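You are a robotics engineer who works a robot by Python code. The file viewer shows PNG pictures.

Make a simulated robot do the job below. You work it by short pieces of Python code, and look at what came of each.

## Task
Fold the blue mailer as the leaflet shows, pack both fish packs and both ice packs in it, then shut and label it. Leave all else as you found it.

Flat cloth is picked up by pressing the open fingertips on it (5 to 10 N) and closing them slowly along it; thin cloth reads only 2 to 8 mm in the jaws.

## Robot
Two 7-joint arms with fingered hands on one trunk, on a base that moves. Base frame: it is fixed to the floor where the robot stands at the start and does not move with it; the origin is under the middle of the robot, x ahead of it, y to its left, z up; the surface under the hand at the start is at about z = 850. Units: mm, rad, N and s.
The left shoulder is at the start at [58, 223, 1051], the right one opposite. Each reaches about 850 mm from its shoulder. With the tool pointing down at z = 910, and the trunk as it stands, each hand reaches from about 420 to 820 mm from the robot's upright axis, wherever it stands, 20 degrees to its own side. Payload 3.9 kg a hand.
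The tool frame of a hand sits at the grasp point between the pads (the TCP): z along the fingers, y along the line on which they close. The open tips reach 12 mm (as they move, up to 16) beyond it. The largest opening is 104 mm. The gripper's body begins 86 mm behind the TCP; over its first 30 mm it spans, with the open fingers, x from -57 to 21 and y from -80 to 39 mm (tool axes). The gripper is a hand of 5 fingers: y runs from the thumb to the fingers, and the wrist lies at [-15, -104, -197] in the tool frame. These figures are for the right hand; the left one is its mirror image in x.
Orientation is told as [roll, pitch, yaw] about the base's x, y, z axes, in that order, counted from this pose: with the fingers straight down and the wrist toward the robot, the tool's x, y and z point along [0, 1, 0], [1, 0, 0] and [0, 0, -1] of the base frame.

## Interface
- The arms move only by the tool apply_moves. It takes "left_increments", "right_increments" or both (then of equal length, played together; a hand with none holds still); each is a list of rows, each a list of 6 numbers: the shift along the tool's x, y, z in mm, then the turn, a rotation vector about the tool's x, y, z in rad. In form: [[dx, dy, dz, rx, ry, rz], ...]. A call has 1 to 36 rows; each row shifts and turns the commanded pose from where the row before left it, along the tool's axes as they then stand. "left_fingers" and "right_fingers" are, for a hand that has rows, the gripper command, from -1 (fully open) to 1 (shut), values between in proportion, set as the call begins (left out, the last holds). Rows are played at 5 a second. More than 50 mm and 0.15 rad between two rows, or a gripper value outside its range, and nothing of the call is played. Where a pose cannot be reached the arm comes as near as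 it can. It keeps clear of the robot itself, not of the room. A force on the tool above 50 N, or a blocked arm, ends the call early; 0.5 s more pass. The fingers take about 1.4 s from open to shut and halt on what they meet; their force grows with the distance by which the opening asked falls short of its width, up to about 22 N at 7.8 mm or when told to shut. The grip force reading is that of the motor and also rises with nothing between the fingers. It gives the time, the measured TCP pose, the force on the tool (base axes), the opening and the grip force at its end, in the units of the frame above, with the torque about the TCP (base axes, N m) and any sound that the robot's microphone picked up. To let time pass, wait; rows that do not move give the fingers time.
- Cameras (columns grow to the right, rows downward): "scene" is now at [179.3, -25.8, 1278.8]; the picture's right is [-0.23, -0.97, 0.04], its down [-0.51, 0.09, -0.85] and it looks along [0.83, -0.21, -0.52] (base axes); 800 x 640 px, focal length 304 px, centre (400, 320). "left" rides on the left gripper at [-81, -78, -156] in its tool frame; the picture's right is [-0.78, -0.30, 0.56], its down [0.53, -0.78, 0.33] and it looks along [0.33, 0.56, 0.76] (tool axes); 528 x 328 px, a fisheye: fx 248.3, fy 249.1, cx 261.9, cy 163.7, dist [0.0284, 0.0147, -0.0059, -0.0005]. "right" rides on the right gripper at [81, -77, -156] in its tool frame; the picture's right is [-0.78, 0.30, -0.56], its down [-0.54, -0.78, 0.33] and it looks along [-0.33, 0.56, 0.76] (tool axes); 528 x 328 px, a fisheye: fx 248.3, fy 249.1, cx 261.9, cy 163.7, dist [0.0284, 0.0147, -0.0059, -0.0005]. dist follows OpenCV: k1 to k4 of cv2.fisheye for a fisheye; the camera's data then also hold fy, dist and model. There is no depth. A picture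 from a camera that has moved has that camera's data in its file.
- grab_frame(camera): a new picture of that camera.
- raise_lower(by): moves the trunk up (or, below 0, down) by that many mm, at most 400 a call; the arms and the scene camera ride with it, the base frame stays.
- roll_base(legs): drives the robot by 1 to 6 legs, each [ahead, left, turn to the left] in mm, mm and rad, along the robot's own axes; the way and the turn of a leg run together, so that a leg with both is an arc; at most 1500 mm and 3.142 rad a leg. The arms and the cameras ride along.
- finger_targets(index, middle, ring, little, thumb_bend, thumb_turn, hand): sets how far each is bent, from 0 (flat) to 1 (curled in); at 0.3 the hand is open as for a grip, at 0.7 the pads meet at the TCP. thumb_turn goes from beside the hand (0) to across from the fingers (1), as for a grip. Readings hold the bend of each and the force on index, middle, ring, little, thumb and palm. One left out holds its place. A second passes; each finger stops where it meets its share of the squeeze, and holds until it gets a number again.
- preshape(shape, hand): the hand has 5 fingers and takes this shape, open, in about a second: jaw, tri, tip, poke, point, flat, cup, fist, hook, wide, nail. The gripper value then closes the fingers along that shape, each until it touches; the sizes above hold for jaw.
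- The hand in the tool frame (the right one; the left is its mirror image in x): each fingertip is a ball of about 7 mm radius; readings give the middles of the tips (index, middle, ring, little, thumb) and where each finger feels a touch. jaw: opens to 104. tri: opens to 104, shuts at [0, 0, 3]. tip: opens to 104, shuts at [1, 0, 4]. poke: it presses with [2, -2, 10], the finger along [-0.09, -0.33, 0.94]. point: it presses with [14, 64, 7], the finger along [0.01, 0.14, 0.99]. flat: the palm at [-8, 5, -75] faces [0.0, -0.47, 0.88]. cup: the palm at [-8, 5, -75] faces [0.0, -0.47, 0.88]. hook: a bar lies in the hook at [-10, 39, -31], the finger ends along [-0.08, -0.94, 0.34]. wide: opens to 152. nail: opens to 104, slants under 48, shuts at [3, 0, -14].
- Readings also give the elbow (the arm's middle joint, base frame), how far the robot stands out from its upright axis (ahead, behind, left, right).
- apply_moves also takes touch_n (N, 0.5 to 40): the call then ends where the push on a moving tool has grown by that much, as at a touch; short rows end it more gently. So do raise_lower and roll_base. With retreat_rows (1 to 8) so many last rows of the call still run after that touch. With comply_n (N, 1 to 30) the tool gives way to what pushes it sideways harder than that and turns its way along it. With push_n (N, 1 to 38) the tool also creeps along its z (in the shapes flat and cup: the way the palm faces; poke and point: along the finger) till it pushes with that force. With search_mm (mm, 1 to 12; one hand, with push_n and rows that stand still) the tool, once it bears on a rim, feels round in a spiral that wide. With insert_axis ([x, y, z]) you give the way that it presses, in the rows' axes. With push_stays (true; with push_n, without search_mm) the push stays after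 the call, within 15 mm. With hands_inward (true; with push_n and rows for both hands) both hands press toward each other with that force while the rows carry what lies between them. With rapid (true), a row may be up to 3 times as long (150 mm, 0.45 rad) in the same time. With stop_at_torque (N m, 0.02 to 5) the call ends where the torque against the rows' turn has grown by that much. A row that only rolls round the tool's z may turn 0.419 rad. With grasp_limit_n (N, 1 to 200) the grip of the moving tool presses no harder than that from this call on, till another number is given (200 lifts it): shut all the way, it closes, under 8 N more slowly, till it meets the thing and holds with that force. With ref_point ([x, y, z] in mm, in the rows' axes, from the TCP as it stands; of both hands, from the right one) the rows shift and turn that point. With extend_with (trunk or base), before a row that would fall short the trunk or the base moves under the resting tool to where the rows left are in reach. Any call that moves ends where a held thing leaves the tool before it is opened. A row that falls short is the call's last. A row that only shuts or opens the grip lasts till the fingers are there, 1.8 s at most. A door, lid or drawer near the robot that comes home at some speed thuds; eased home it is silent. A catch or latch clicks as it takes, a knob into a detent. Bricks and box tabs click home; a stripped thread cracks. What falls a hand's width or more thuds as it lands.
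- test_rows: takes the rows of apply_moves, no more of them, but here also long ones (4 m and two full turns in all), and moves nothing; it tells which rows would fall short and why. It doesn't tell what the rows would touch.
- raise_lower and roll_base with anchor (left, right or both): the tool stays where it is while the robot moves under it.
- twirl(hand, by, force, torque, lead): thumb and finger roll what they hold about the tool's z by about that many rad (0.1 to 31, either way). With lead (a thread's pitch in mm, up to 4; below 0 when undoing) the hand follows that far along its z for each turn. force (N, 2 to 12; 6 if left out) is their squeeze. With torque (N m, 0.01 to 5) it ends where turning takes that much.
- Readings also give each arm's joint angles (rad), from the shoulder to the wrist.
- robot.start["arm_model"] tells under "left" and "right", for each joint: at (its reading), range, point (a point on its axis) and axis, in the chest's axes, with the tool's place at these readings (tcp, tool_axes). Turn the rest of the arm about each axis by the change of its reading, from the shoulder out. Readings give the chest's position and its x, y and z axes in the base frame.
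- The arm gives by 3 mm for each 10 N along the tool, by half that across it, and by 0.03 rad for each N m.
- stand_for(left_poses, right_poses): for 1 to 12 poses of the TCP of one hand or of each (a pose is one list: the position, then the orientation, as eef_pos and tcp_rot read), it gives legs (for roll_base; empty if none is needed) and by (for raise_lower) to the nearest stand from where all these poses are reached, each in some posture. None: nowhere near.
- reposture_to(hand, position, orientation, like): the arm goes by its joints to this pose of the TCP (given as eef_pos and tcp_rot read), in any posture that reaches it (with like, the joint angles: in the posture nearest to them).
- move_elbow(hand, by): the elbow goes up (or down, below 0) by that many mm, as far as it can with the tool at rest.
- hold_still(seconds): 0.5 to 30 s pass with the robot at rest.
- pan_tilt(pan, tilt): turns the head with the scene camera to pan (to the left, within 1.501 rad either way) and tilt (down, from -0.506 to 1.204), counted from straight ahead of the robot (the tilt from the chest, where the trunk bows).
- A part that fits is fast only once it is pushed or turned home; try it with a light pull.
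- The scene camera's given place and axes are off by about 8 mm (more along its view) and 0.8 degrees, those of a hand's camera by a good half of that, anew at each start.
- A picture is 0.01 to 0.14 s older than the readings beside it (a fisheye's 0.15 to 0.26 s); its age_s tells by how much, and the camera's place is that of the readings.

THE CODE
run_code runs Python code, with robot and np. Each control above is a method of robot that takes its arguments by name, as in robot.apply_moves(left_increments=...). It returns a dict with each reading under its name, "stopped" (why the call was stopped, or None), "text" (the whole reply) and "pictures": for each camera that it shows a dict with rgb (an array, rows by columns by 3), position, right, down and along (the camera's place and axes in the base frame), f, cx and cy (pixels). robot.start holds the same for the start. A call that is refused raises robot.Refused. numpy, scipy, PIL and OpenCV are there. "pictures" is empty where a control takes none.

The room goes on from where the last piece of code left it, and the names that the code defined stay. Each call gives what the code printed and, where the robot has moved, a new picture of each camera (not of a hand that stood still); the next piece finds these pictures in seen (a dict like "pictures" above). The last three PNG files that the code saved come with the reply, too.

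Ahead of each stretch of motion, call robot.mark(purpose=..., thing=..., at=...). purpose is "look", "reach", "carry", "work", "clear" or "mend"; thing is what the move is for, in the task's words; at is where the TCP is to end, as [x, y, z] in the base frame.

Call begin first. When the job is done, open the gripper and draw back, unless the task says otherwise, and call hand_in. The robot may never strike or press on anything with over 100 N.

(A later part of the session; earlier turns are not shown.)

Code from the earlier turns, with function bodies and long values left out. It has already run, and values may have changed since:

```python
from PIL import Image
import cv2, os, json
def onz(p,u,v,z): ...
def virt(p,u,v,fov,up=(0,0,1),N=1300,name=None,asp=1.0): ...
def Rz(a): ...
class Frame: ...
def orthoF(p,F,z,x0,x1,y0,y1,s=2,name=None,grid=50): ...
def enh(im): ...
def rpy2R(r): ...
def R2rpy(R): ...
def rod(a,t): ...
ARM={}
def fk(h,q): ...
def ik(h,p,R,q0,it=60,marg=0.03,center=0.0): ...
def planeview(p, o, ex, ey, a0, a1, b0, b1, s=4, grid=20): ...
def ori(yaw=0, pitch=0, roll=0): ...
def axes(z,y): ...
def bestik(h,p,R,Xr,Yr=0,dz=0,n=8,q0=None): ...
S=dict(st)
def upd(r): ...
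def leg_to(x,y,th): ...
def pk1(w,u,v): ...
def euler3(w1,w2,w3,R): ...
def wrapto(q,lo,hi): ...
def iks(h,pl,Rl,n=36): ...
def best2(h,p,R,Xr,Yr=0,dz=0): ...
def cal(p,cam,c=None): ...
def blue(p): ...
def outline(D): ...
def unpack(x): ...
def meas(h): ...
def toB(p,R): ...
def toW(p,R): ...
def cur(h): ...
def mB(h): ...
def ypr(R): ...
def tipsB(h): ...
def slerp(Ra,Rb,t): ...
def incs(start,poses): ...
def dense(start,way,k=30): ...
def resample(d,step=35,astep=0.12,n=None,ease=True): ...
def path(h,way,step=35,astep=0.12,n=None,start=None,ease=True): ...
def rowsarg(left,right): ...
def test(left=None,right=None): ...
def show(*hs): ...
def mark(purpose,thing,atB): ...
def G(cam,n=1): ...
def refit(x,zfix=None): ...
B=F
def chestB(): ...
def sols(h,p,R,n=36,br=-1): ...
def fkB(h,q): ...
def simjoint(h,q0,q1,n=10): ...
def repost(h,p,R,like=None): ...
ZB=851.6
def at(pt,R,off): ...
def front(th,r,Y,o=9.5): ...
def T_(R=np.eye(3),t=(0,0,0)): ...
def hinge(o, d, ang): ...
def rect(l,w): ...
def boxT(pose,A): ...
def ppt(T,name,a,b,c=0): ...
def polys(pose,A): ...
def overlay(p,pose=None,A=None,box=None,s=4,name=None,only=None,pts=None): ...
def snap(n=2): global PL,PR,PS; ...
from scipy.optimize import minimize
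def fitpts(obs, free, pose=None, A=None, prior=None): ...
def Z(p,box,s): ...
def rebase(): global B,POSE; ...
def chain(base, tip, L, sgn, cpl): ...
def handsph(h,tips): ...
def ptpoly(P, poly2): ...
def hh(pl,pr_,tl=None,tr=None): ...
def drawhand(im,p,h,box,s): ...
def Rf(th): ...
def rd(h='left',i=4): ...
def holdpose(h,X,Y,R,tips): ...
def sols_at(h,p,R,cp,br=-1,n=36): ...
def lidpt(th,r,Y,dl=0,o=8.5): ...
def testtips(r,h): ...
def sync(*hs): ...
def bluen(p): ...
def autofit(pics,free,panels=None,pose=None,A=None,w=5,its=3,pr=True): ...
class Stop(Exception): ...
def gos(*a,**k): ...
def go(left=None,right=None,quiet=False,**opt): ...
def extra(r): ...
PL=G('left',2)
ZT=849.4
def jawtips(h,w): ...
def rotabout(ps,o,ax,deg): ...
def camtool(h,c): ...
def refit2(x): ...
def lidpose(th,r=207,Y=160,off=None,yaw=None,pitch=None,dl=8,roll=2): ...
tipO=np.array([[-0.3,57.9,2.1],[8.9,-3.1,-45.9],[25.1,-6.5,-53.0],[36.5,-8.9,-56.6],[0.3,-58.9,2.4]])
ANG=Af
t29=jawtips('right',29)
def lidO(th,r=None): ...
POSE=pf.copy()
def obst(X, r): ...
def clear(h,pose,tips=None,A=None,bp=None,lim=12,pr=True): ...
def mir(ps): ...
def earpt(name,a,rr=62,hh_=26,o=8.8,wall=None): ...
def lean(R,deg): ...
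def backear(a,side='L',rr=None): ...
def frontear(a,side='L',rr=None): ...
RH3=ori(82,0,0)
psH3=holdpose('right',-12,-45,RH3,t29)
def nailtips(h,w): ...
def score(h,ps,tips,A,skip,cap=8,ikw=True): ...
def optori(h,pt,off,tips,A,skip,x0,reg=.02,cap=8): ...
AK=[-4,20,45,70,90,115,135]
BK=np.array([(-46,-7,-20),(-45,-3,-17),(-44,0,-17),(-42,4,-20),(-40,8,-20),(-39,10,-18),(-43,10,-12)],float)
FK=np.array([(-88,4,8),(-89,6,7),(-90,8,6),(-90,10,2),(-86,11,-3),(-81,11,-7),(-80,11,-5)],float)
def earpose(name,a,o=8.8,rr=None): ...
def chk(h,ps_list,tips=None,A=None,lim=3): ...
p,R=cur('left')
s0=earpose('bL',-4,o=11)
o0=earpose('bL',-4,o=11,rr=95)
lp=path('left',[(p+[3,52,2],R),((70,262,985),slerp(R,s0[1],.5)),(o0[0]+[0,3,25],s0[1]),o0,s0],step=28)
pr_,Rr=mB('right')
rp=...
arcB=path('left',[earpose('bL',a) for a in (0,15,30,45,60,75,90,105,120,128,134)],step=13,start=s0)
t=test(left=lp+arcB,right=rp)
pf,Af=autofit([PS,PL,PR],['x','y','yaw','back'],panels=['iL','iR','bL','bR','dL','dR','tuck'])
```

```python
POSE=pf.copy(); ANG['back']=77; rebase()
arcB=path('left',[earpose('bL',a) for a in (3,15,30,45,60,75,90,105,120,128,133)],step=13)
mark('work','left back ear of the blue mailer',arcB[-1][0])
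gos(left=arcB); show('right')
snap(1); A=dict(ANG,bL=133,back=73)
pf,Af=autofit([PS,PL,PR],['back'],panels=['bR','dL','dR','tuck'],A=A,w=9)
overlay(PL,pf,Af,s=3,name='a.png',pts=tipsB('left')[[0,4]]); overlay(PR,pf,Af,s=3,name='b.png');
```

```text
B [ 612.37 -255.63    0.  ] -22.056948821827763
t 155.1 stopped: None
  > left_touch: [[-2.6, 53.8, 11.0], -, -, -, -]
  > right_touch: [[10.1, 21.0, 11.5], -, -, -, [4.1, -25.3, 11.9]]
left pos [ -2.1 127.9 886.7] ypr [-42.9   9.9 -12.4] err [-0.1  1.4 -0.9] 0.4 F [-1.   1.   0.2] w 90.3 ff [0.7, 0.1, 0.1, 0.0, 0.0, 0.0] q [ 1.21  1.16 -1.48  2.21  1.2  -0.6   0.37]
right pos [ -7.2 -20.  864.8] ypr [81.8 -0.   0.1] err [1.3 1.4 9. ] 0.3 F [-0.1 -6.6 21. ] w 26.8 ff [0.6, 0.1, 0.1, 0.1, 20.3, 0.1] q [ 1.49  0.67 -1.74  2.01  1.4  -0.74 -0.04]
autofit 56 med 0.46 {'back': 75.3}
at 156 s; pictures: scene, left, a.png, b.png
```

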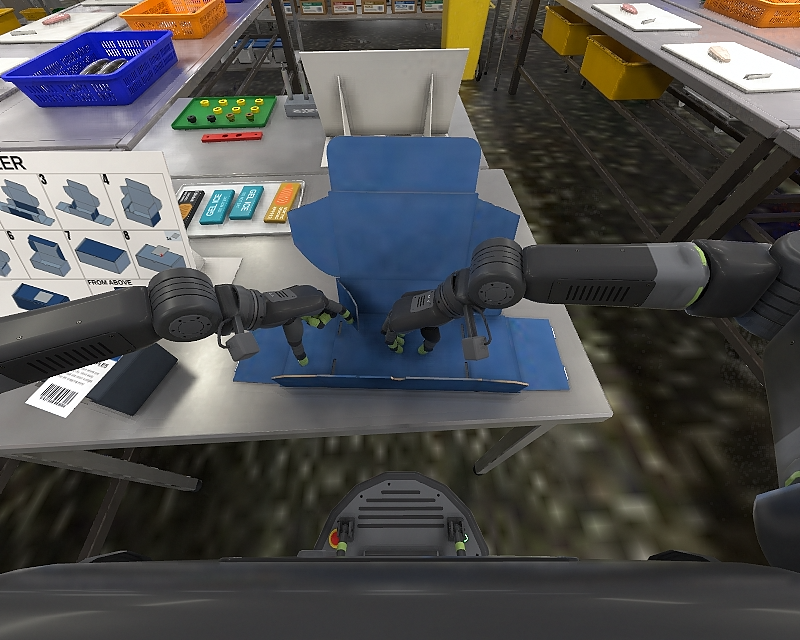

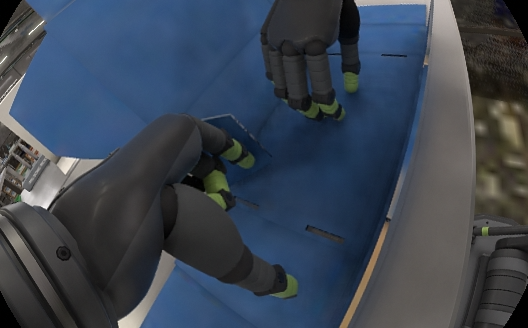

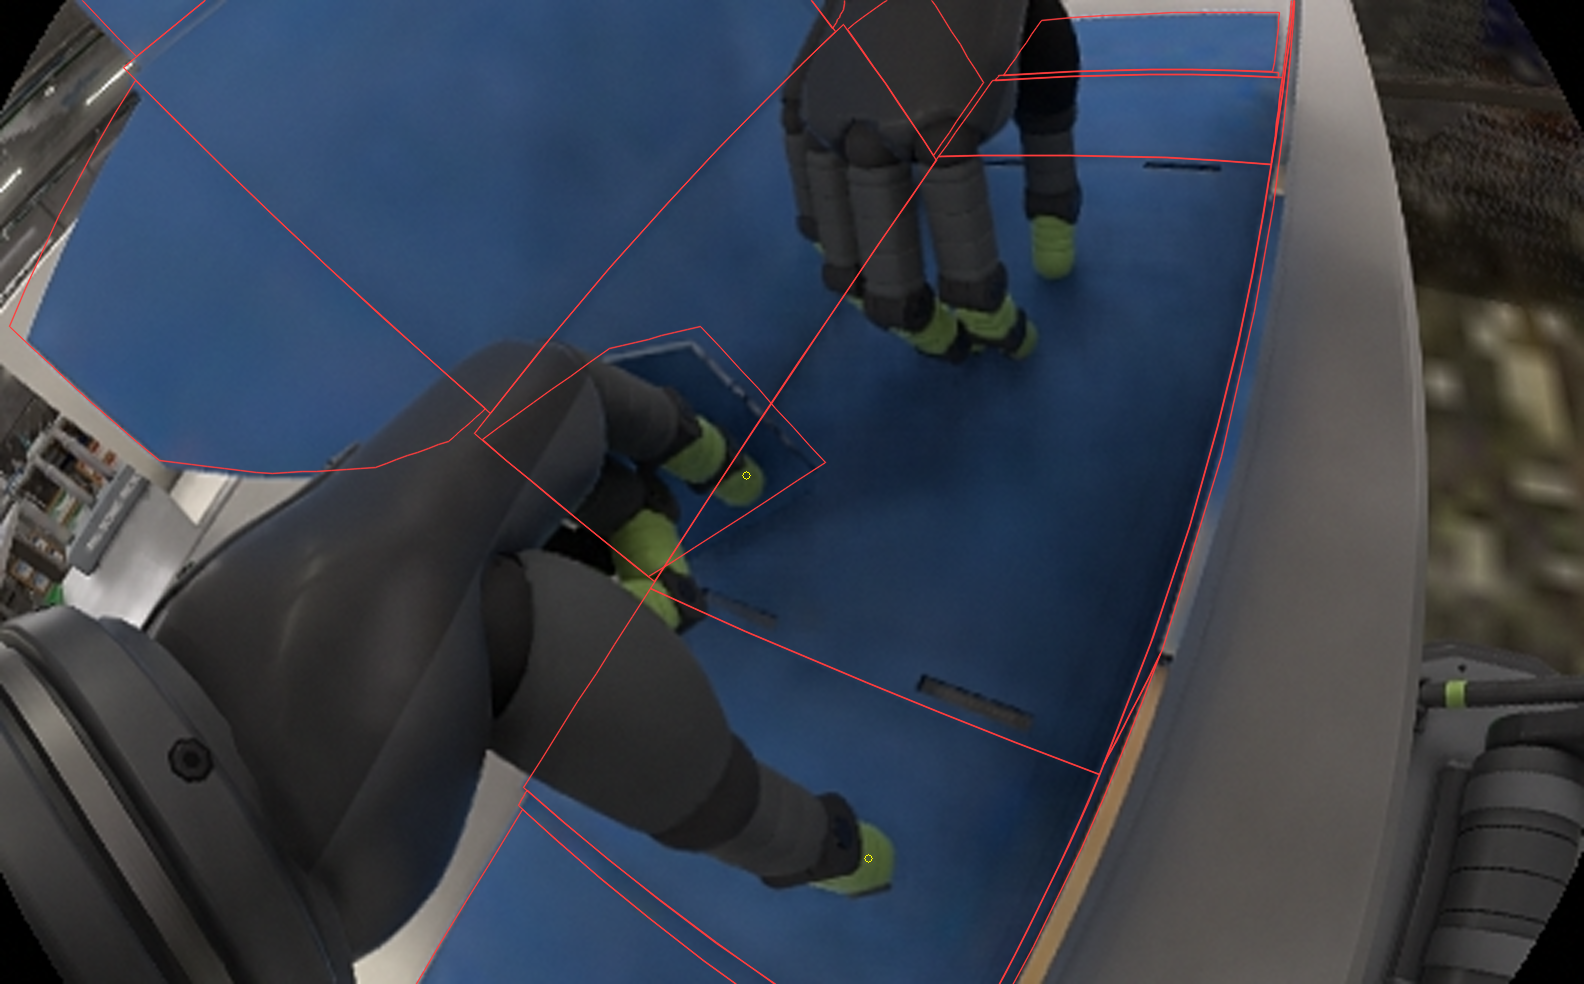

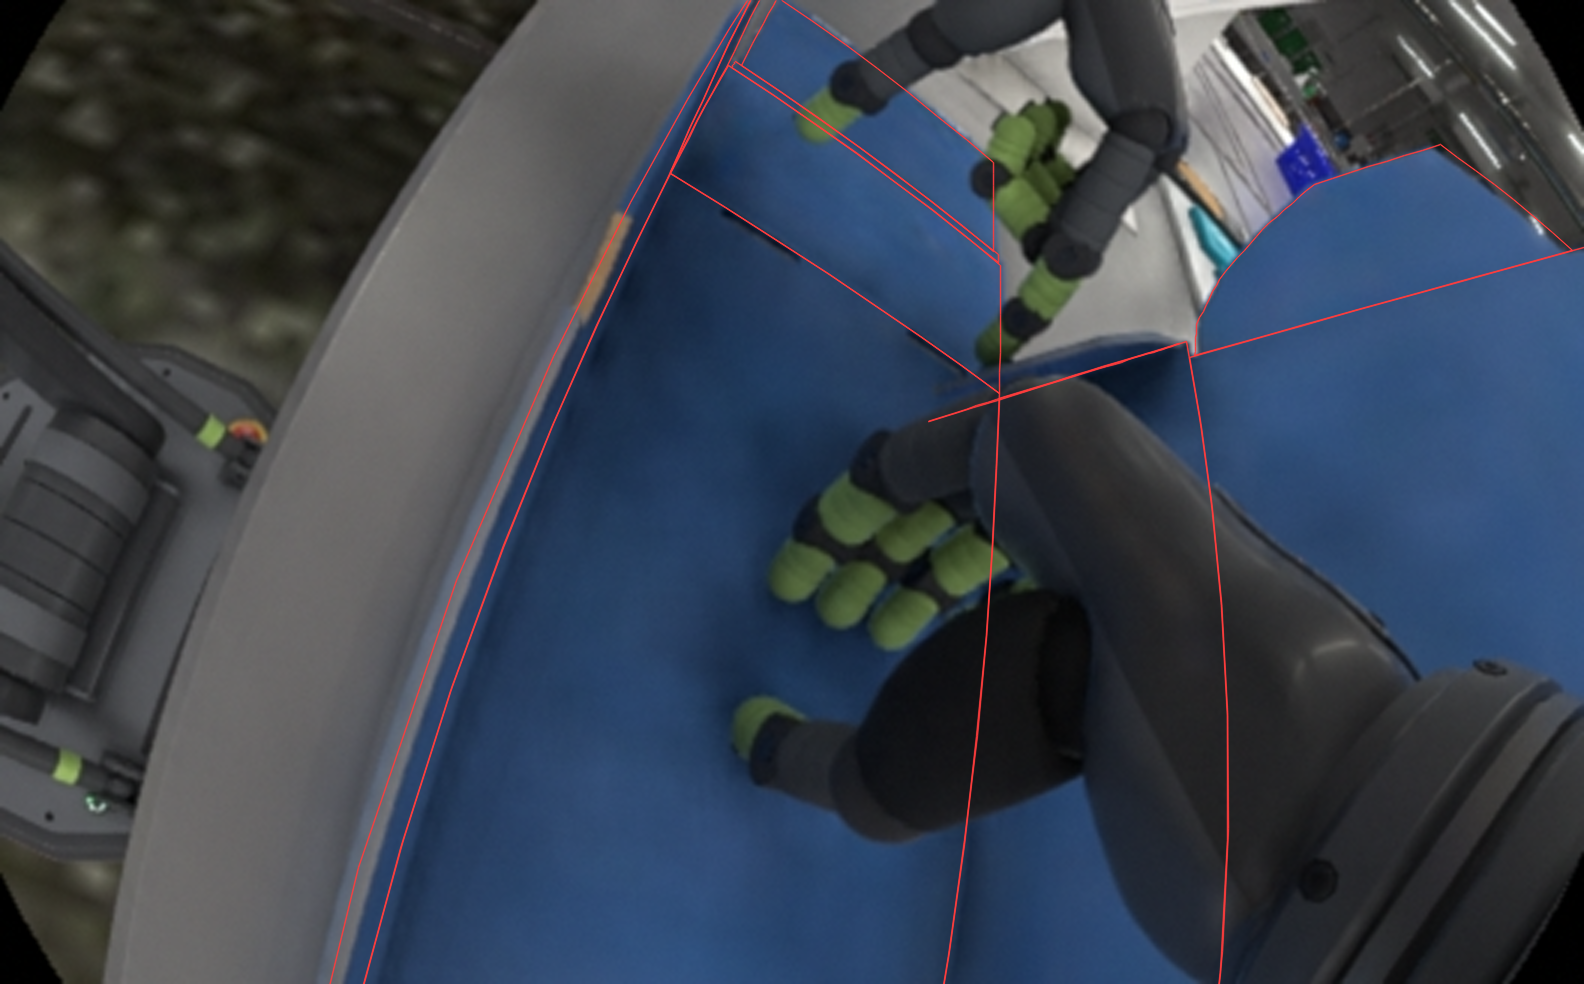

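```python
print(S['left_fingertips'][0])
gos(left=path('left',[earpose('bL',138),earpose('bL',143)],step=6))
r=upd(robot.hold_still(seconds=8)); print(S['left_finger forces'])
snap(1); PLa=PL
f0=earpose('fL',-4,o=12); fo=earpose('fL',-4,o=12,rr=97)
b1=earpose('bL',62)
lp=path('left',[earpose('bL',a) for a in (125,105,85)]+[b1,at((-10,218,888),ori(-62,4,-8),tipO[0]),at((-75,222,884),ori(-82,4,5),tipO[0]),fo,f0],step=24)
chk('left',lp[5:],tipO,dict(ANG,bL=76,back=75))
arcF=path('left',[earpose('fL',a) for a in (3,15,30,45,60,75,90,105,120,128,135,141)],step=13,start=f0)
t=test(left=lp+arcF[::2]) if len(lp+arcF[::2])<=36 else None
```

```text
[-0.5, 49.6, 5.8]
t 159.8 stopped: None
  > left_touch: [[-2.8, 54.0, 10.8], -, -, -, -]
  > right_touch: [[9.4, 22.1, 11.9], -, -, -, [2.9, -27.4, 11.2]]
left pos [  5.4 121.2 885.5] ypr [-43.    9.9 -11.7] err [ 0.2  2.8 -0.2] 0.3 F [ 0.7 -0.5  0. ] w 89.5 ff [0.7, 0.1, 0.0, 0.0, 0.0, 0.1] q [ 1.21  1.12 -1.47  2.19  1.16 -0.62  0.42]
[0.6, 0.0, 0.0, 0.0, 0.0, 0.0]
every row is in reach
left fingertips at the last pose, as now bent (base frame): [[604.0, -155.0, 888.0], [632.0, -98.0, 927.0], [649.0, -98.0, 933.0], [661.0, -99.0, 937.0], [629.0, -50.0, 870.0]]
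at 170 s; pictures: scene, left
```

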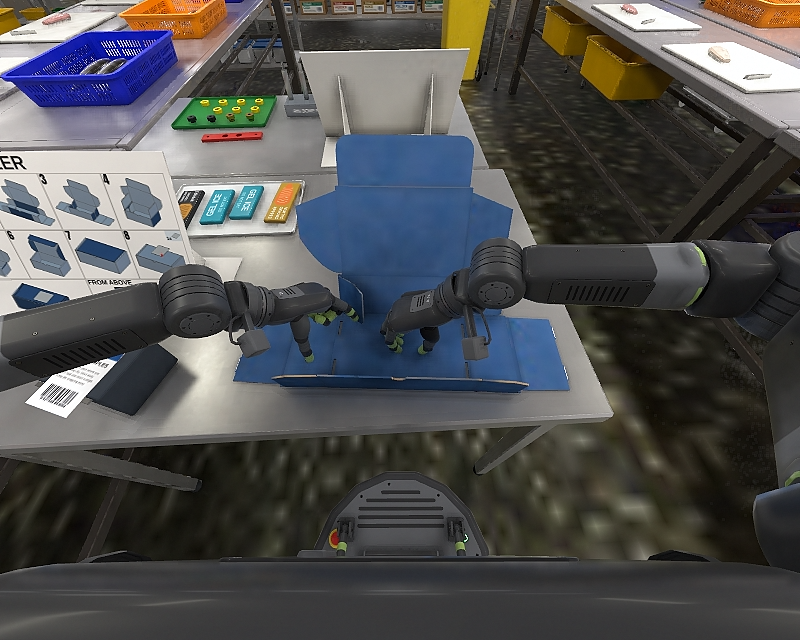

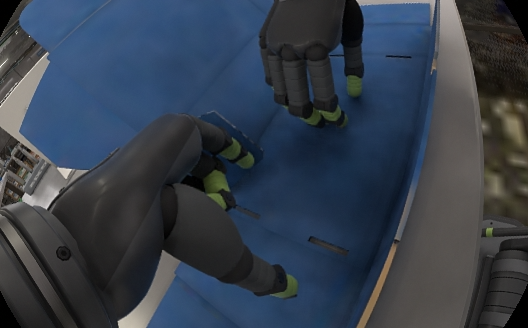

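```python
mark('reach','left front ear of the blue mailer',f0[0])
gos(left=lp); print(S['left_fingertips'][0])
snap(2); A=dict(ANG,bL=75,back=73)
pf,Af=autofit([PS,PL,PR],['x','y','yaw','back'],panels=['iL','iR','bR','dL','dR','tuck'],A=A,w=9)
overlay(PS,pf,Af,box=(180,100,620,450),s=3.2,name='a.png'); overlay(PR,pf,Af,s=3,name='b.png');
```

```text
t 174.1 stopped: None
  > right_touch: [[10.1, 22.7, 12.1], -, -, -, [3.2, -26.0, 11.9]]
left pos [-103.5  248.4  877.2] ypr [-88.1   4.    8.2] err [-0.1  3.6  0.1] 0.2 F [-0.1  1.3 -0.1] w 92.5 ff [0.1, 0.0, 0.0, 0.0, 0.0, 0.1] q [ 1.09  1.57 -1.39  2.28  1.93 -0.79 -1.18]
[0.6, 59.3, 2.1]
autofit 144 med 0.6 {'x': -0.3, 'y': -0.3, 'yaw': 0.0, 'back': 62.6}
at 176 s; pictures: scene, right, left, a.png, b.png
```

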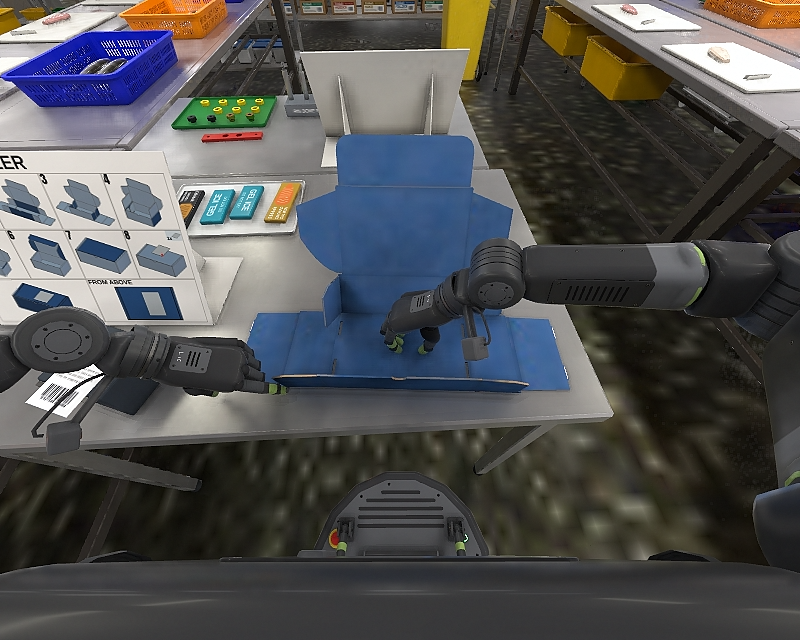

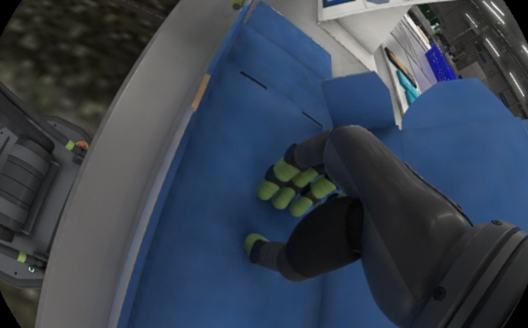

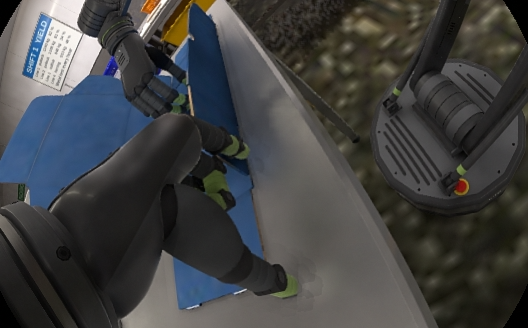

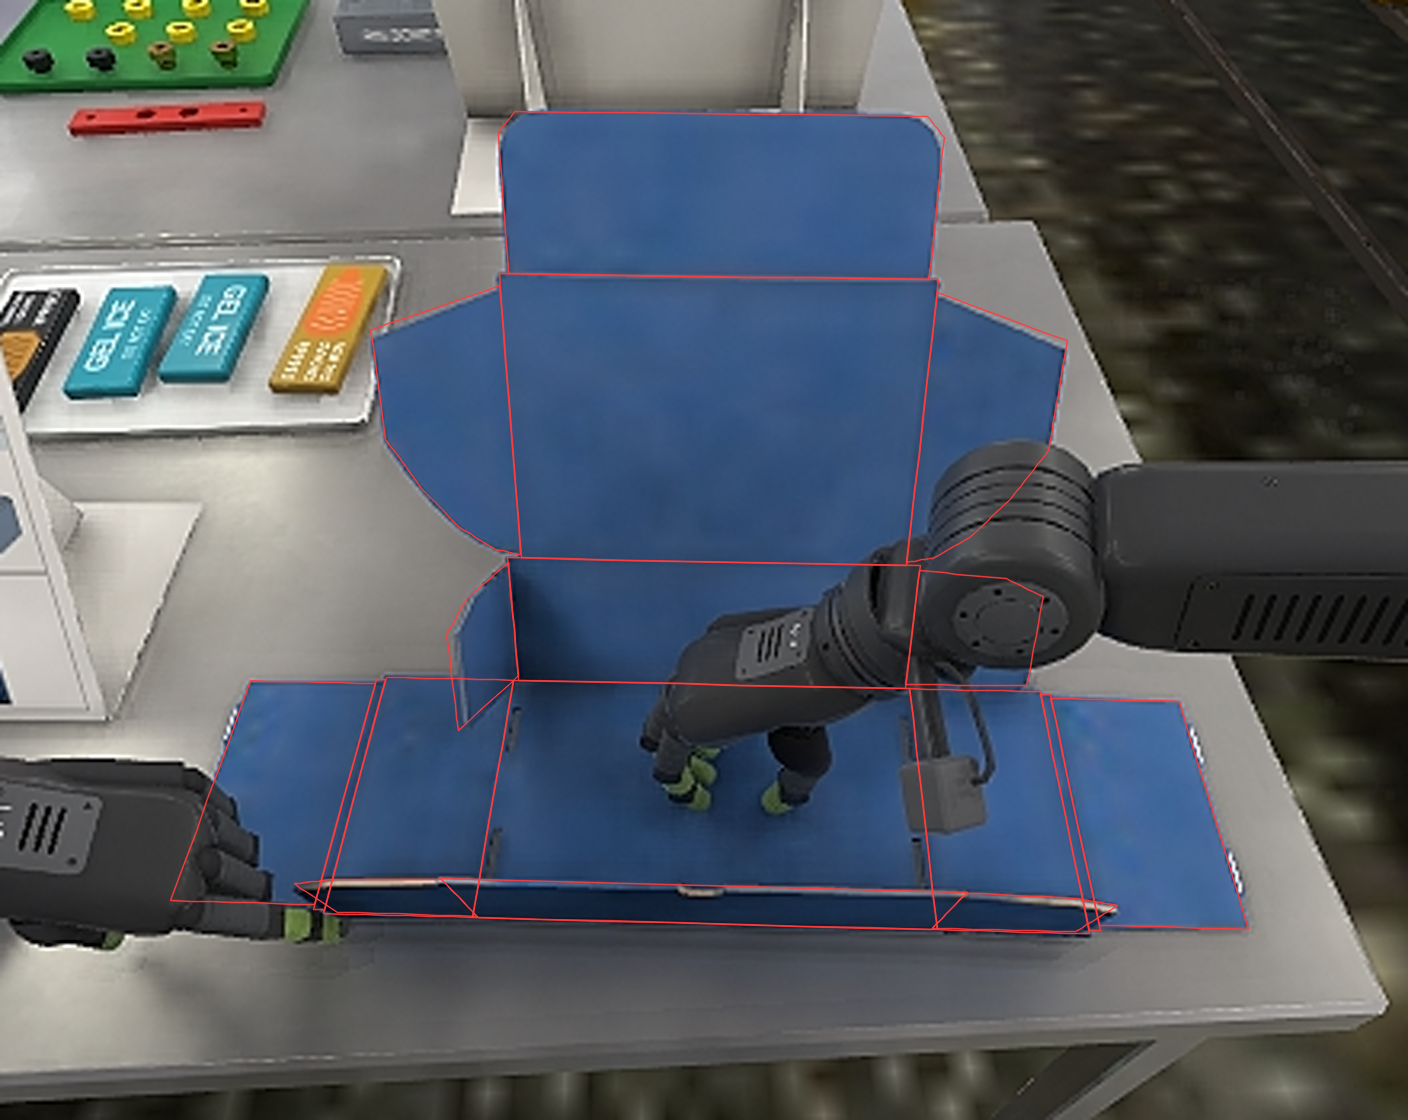

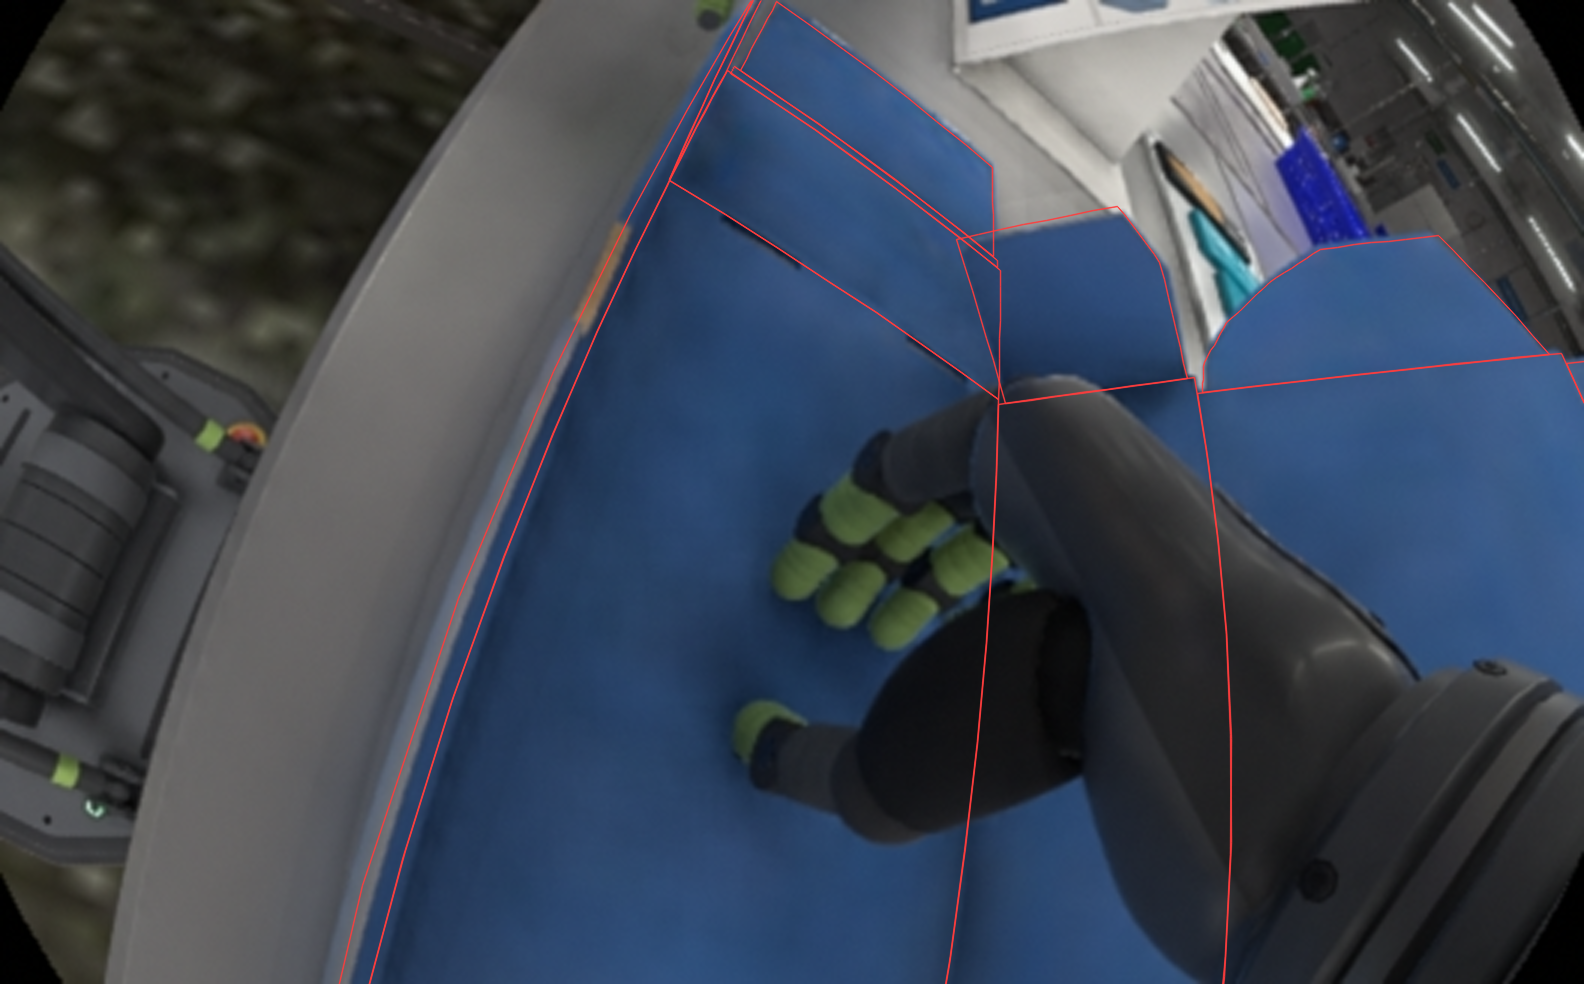

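```python
ANG.update(back=62.6,bL=76)
arcF=path('left',[earpose('fL',a) for a in (3,15,30,45,60,75,90,105,120,128,135,140)],step=13)
mark('work','left front ear of the blue mailer',arcF[-1][0])
gos(left=arcF); print(S['left_fingertips'][0])
snap(1); A=dict(ANG,fL=133,front=76)
overlay(PS,None,A,box=(230,280,570,420),s=4.5,name='a.png'); overlay(PL,None,A,s=3,name='b.png',pts=tipsB('left')[[0,4]]);
```

```text
t 179.3 stopped: None
  > left_touch: [[-3.8, 65.8, 5.8], -, -, -, -]
  > right_touch: [[8.8, 21.2, 12.4], -, -, -, [2.8, -26.1, 12.0]]
left pos [-50.6 137.9 883.5] ypr [-80.3  10.8  -5. ] err [0.8 0.3 0.3] 0.4 F [0.5 0.3 0.3] w 98.0 ff [0.5, 0.1, 0.0, 0.0, 0.0, 0.1] q [ 1.24  1.16 -1.49  2.12  1.9  -0.76 -0.74]
[0.6, 59.3, 2.1]
at 179 s; pictures: scene, left, a.png, b.png
```

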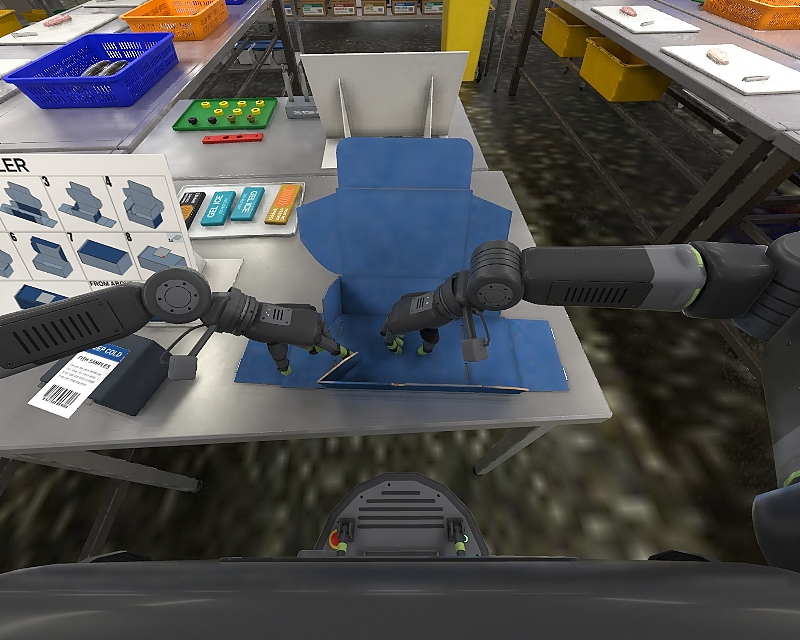

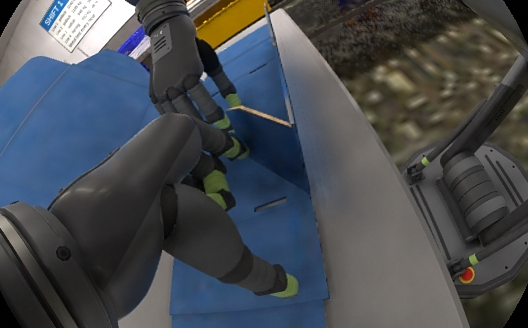

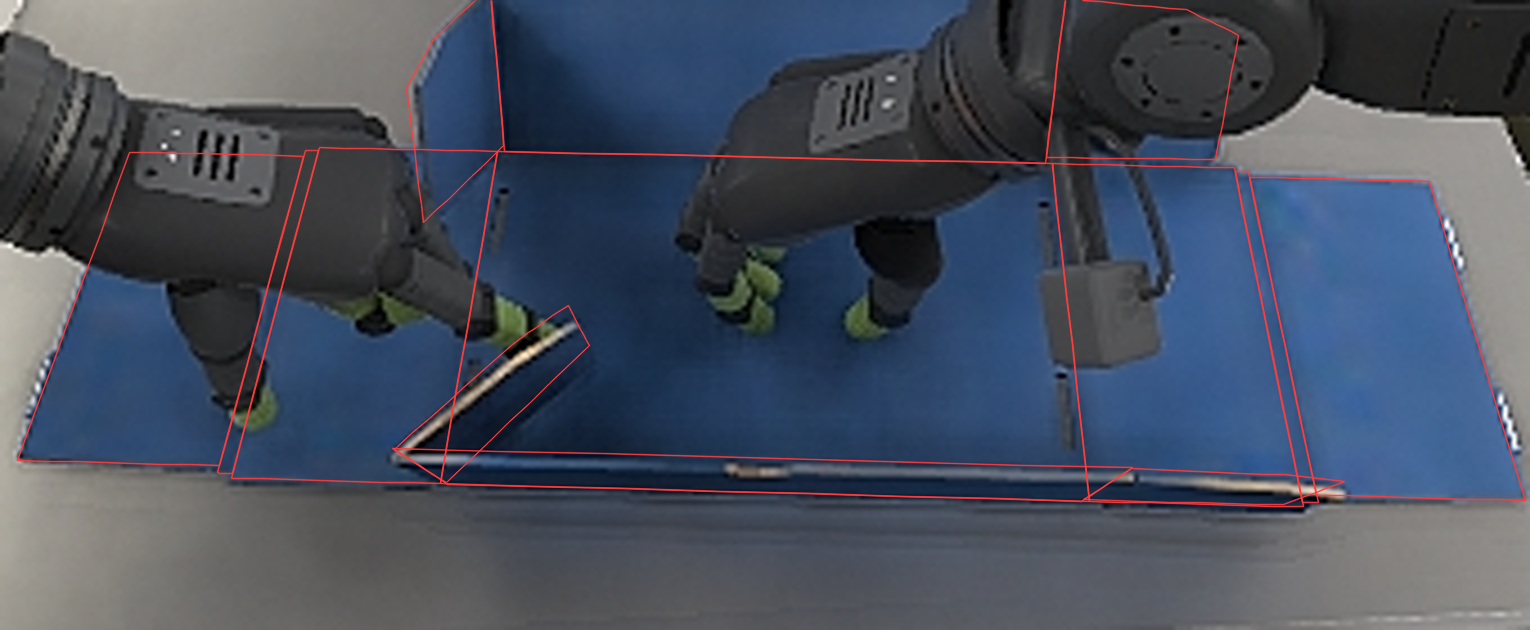

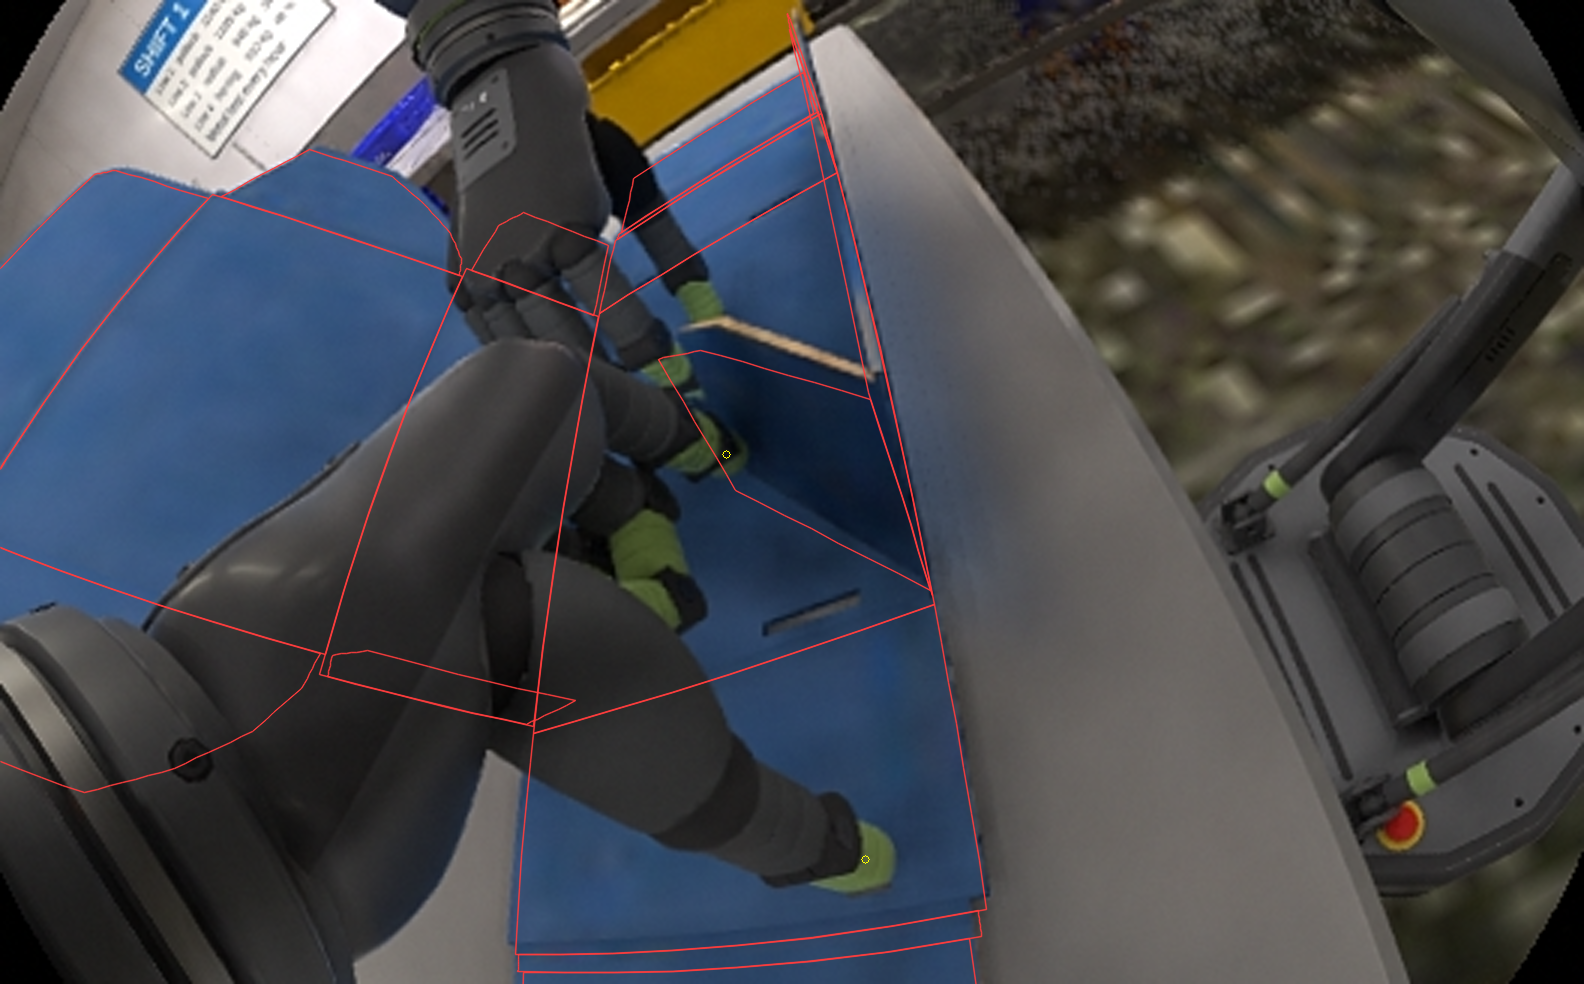

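```python
r=upd(robot.hold_still(seconds=6)); ANG.update(fL=77,front=73)
e1=B.l(onz(PS,611,415,ZT)); e2=B.l(onz(PS,506,172,ZT)); e3=B.l(onz(PS,0,449,ZT)); print('table corner',e1,'far',e2,'front left',e3)
for yaw,pi,ro in [(-30,-4,-12),(-35,-5,-10),(-40,-6,-5),(-25,-4,-15)]:
  for X in (-22,-28,-34,-40):
    R=ori(yaw,pi,ro); ps=at((X,12,ZB+8.3),R,tipO[0]); o=sols('left',*ps)
    print((yaw,pi,ro),X,ps[0].round(),(ps[0]+R@tipO[4]).round(),round(o[0][0],2) if o else None,end=''); clear('left',ps,tips=tipO,A=dict(ANG,front=89),lim=8)
```

```text
table corner [-114.03 -352.97  849.4 ] far [ 628.91 -304.51  849.4 ] front left [-195.34  625.2   849.4 ]
(-30, -4, -12) -22 [-72.  41. 866.] [-123.   71.  868.] 0.13   left front/thenar:-12, base/index3:0, table/index3:3, front/thumb2:7
(-30, -4, -12) -28 [-78.  41. 866.] [-129.   71.  868.] 0.11   left front/thenar:-8, base/index3:0, table/index3:3, front/middle3:4
(-30, -4, -12) -34 [-84.  41. 866.] [-135.   71.  868.] 0.1   left front/thenar:-3, front/middle3:-2, base/index3:0, front/middle2:2, table/index3:3, front/ring3:4, front/ring2:7, front/palm:8, front/little3:8
(-30, -4, -12) -40 [-90.  41. 866.] [-141.   71.  868.] 0.08   left front/middle3:-8, front/middle2:-4, front/ring3:-2, base/index3:0, front/ring2:1, front/little3:2, front/thenar:2, table/index3:3, front/palm:4
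(-35, -5, -10) -22 [-69.  46. 867.] [-117.   79.  870.] 0.16   left front/thenar:-15, base/index3:0, front/thumb2:1, table/index3:3
(-35, -5, -10) -28 [-75.  46. 867.] [-123.   79.  870.] 0.14   left front/thenar:-10, base/index3:0, table/index3:3, front/thumb2:7, front/middle3:8
(-35, -5, -10) -34 [-81.  46. 867.] [-129.   79.  870.] 0.12   left front/thenar:-5, base/index3:0, front/middle3:2, table/index3:3, front/middle2:6
(-35, -5, -10) -40 [-87.  46. 867.] [-135.   79.  870.] 0.1   left front/middle3:-4, front/thenar:-1, front/middle2:-0, base/index3:0, table/index3:3, front/ring3:3, front/ring2:6, front/palm:7
(-40, -6, -5) -22 [-66.  49. 868.] [-111.   87.  872.] 0.17   left front/thenar:-16, front/thumb2:-2, base/index3:0, table/index3:3
(-40, -6, -5) -28 [-72.  49. 868.] [-117.   87.  872.] 0.15   left front/thenar:-11, base/index3:0, table/index3:3, front/thumb2:4
(-40, -6, -5) -34 [-78.  49. 868.] [-123.   87.  872.] 0.13   left front/thenar:-6, base/index3:0, table/index3:3, front/middle3:4
(-40, -6, -5) -40 [-84.  49. 868.] [-129.   87.  872.] 0.11   left front/middle3:-2, front/thenar:-1, base/index3:0, front/middle2:2, table/index3:3, front/ring3:7, front/palm:8
(-25, -4, -15) -22 [-74.  37. 866.] [-127.   62.  868.] 0.12   left front/thenar:-10, base/index3:0, table/index3:3, front/middle3:7
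(-25, -4, -15) -28 [-80.  37. 866.] [-133.   62.  868.] 0.1   left front/thenar:-6, base/index3:0, front/middle3:1, table/index3:3, front/middle2:5, front/ring3:6
(-25, -4, -15) -34 [-86.  37. 866.] [-139.   62.  868.] 0.08   left front/middle3:-5, front/thenar:-1, front/middle2:-1, front/ring3:-0, base/index3:0, front/ring2:3, front/little3:3, table/index3:3, front/palm:5
(-25, -4, -15) -40 [-92.  37. 866.] [-145.   62.  868.] 0.06   left front/middle3:-9, front/middle2:-7, front/ring3:-6, front/ring2:-3, front/little3:-3, base/index3:0, front/palm:2, front/little2:3, table/index3:3
at 185 s; pictures: scene, left
```

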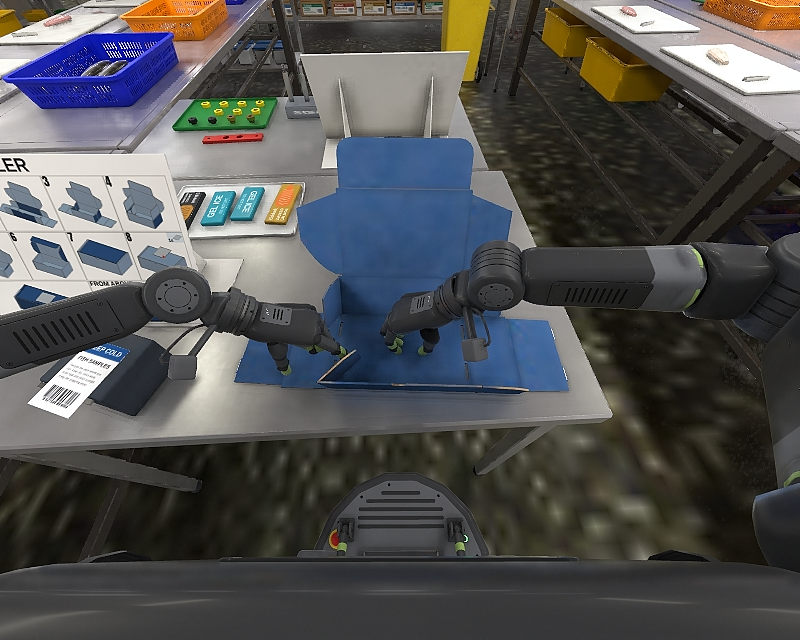

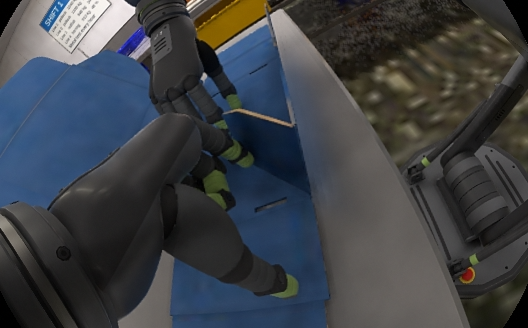

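```python
import inspect
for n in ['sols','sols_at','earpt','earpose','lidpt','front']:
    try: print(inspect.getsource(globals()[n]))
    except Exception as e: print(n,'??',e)
print(POSE,ANG,tipO,t29,psH3)
snap(2)
Image.fromarray(PS['rgb']).resize((1600,1280),Image.BICUBIC).save('s.png')
Image.fromarray(np.vstack([cv2.resize(PL['rgb'],None,fx=2,fy=2),cv2.resize(PR['rgb'],None,fx=2,fy=2)])).save('h.png')
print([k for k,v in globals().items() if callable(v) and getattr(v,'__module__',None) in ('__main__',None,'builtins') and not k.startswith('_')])
```

```text
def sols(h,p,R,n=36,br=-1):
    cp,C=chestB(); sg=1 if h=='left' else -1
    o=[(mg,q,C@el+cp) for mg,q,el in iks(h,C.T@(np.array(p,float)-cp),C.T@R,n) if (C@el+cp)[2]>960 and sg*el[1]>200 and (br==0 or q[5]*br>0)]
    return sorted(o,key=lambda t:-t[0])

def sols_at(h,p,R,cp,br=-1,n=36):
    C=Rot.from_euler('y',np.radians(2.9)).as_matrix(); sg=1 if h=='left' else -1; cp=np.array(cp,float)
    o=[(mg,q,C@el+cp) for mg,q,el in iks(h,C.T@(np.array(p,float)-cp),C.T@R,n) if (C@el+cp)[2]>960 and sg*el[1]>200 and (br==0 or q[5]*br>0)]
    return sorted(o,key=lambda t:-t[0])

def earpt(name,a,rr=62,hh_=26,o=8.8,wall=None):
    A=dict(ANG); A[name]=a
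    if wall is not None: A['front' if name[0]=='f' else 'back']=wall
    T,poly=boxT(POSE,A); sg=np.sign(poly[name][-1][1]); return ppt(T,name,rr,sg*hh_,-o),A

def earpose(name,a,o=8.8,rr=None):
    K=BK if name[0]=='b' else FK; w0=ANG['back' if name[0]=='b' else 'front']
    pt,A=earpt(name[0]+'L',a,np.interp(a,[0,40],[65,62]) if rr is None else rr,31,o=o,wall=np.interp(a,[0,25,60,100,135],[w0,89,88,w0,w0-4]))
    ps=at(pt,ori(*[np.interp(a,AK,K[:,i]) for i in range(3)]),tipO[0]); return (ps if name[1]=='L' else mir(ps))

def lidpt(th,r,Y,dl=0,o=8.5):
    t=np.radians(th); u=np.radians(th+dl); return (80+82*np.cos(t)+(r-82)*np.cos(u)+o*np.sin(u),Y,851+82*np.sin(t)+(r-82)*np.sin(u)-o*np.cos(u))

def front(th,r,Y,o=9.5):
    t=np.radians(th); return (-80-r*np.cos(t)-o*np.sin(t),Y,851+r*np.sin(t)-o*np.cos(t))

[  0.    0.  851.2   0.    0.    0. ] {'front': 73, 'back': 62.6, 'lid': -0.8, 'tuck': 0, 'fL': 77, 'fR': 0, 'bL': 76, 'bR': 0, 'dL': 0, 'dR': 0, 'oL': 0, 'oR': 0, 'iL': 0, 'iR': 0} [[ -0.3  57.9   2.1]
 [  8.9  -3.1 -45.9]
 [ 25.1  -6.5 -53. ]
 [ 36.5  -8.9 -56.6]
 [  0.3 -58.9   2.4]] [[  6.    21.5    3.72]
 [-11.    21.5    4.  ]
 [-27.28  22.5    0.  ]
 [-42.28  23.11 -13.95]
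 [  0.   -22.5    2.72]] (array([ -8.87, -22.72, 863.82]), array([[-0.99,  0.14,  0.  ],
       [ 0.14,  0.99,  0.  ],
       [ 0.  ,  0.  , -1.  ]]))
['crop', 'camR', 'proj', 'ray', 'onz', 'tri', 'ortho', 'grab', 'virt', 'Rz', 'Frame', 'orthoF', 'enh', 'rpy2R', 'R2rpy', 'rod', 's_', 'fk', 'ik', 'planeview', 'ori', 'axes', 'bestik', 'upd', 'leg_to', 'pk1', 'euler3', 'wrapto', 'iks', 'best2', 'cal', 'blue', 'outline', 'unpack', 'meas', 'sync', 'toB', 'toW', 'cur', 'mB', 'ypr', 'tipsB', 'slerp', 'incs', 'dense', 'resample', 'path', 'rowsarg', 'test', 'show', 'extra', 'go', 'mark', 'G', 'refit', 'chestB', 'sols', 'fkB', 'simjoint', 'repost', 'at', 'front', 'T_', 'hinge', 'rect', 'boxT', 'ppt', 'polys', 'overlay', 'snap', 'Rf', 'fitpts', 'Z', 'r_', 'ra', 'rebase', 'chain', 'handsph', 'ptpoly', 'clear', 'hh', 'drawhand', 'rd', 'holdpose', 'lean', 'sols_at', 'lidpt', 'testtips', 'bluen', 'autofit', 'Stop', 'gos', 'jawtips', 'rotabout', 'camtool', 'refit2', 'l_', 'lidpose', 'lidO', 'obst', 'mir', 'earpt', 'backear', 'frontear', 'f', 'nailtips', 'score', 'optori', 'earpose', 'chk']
at 189 s; pictures: s.png, h.png
```

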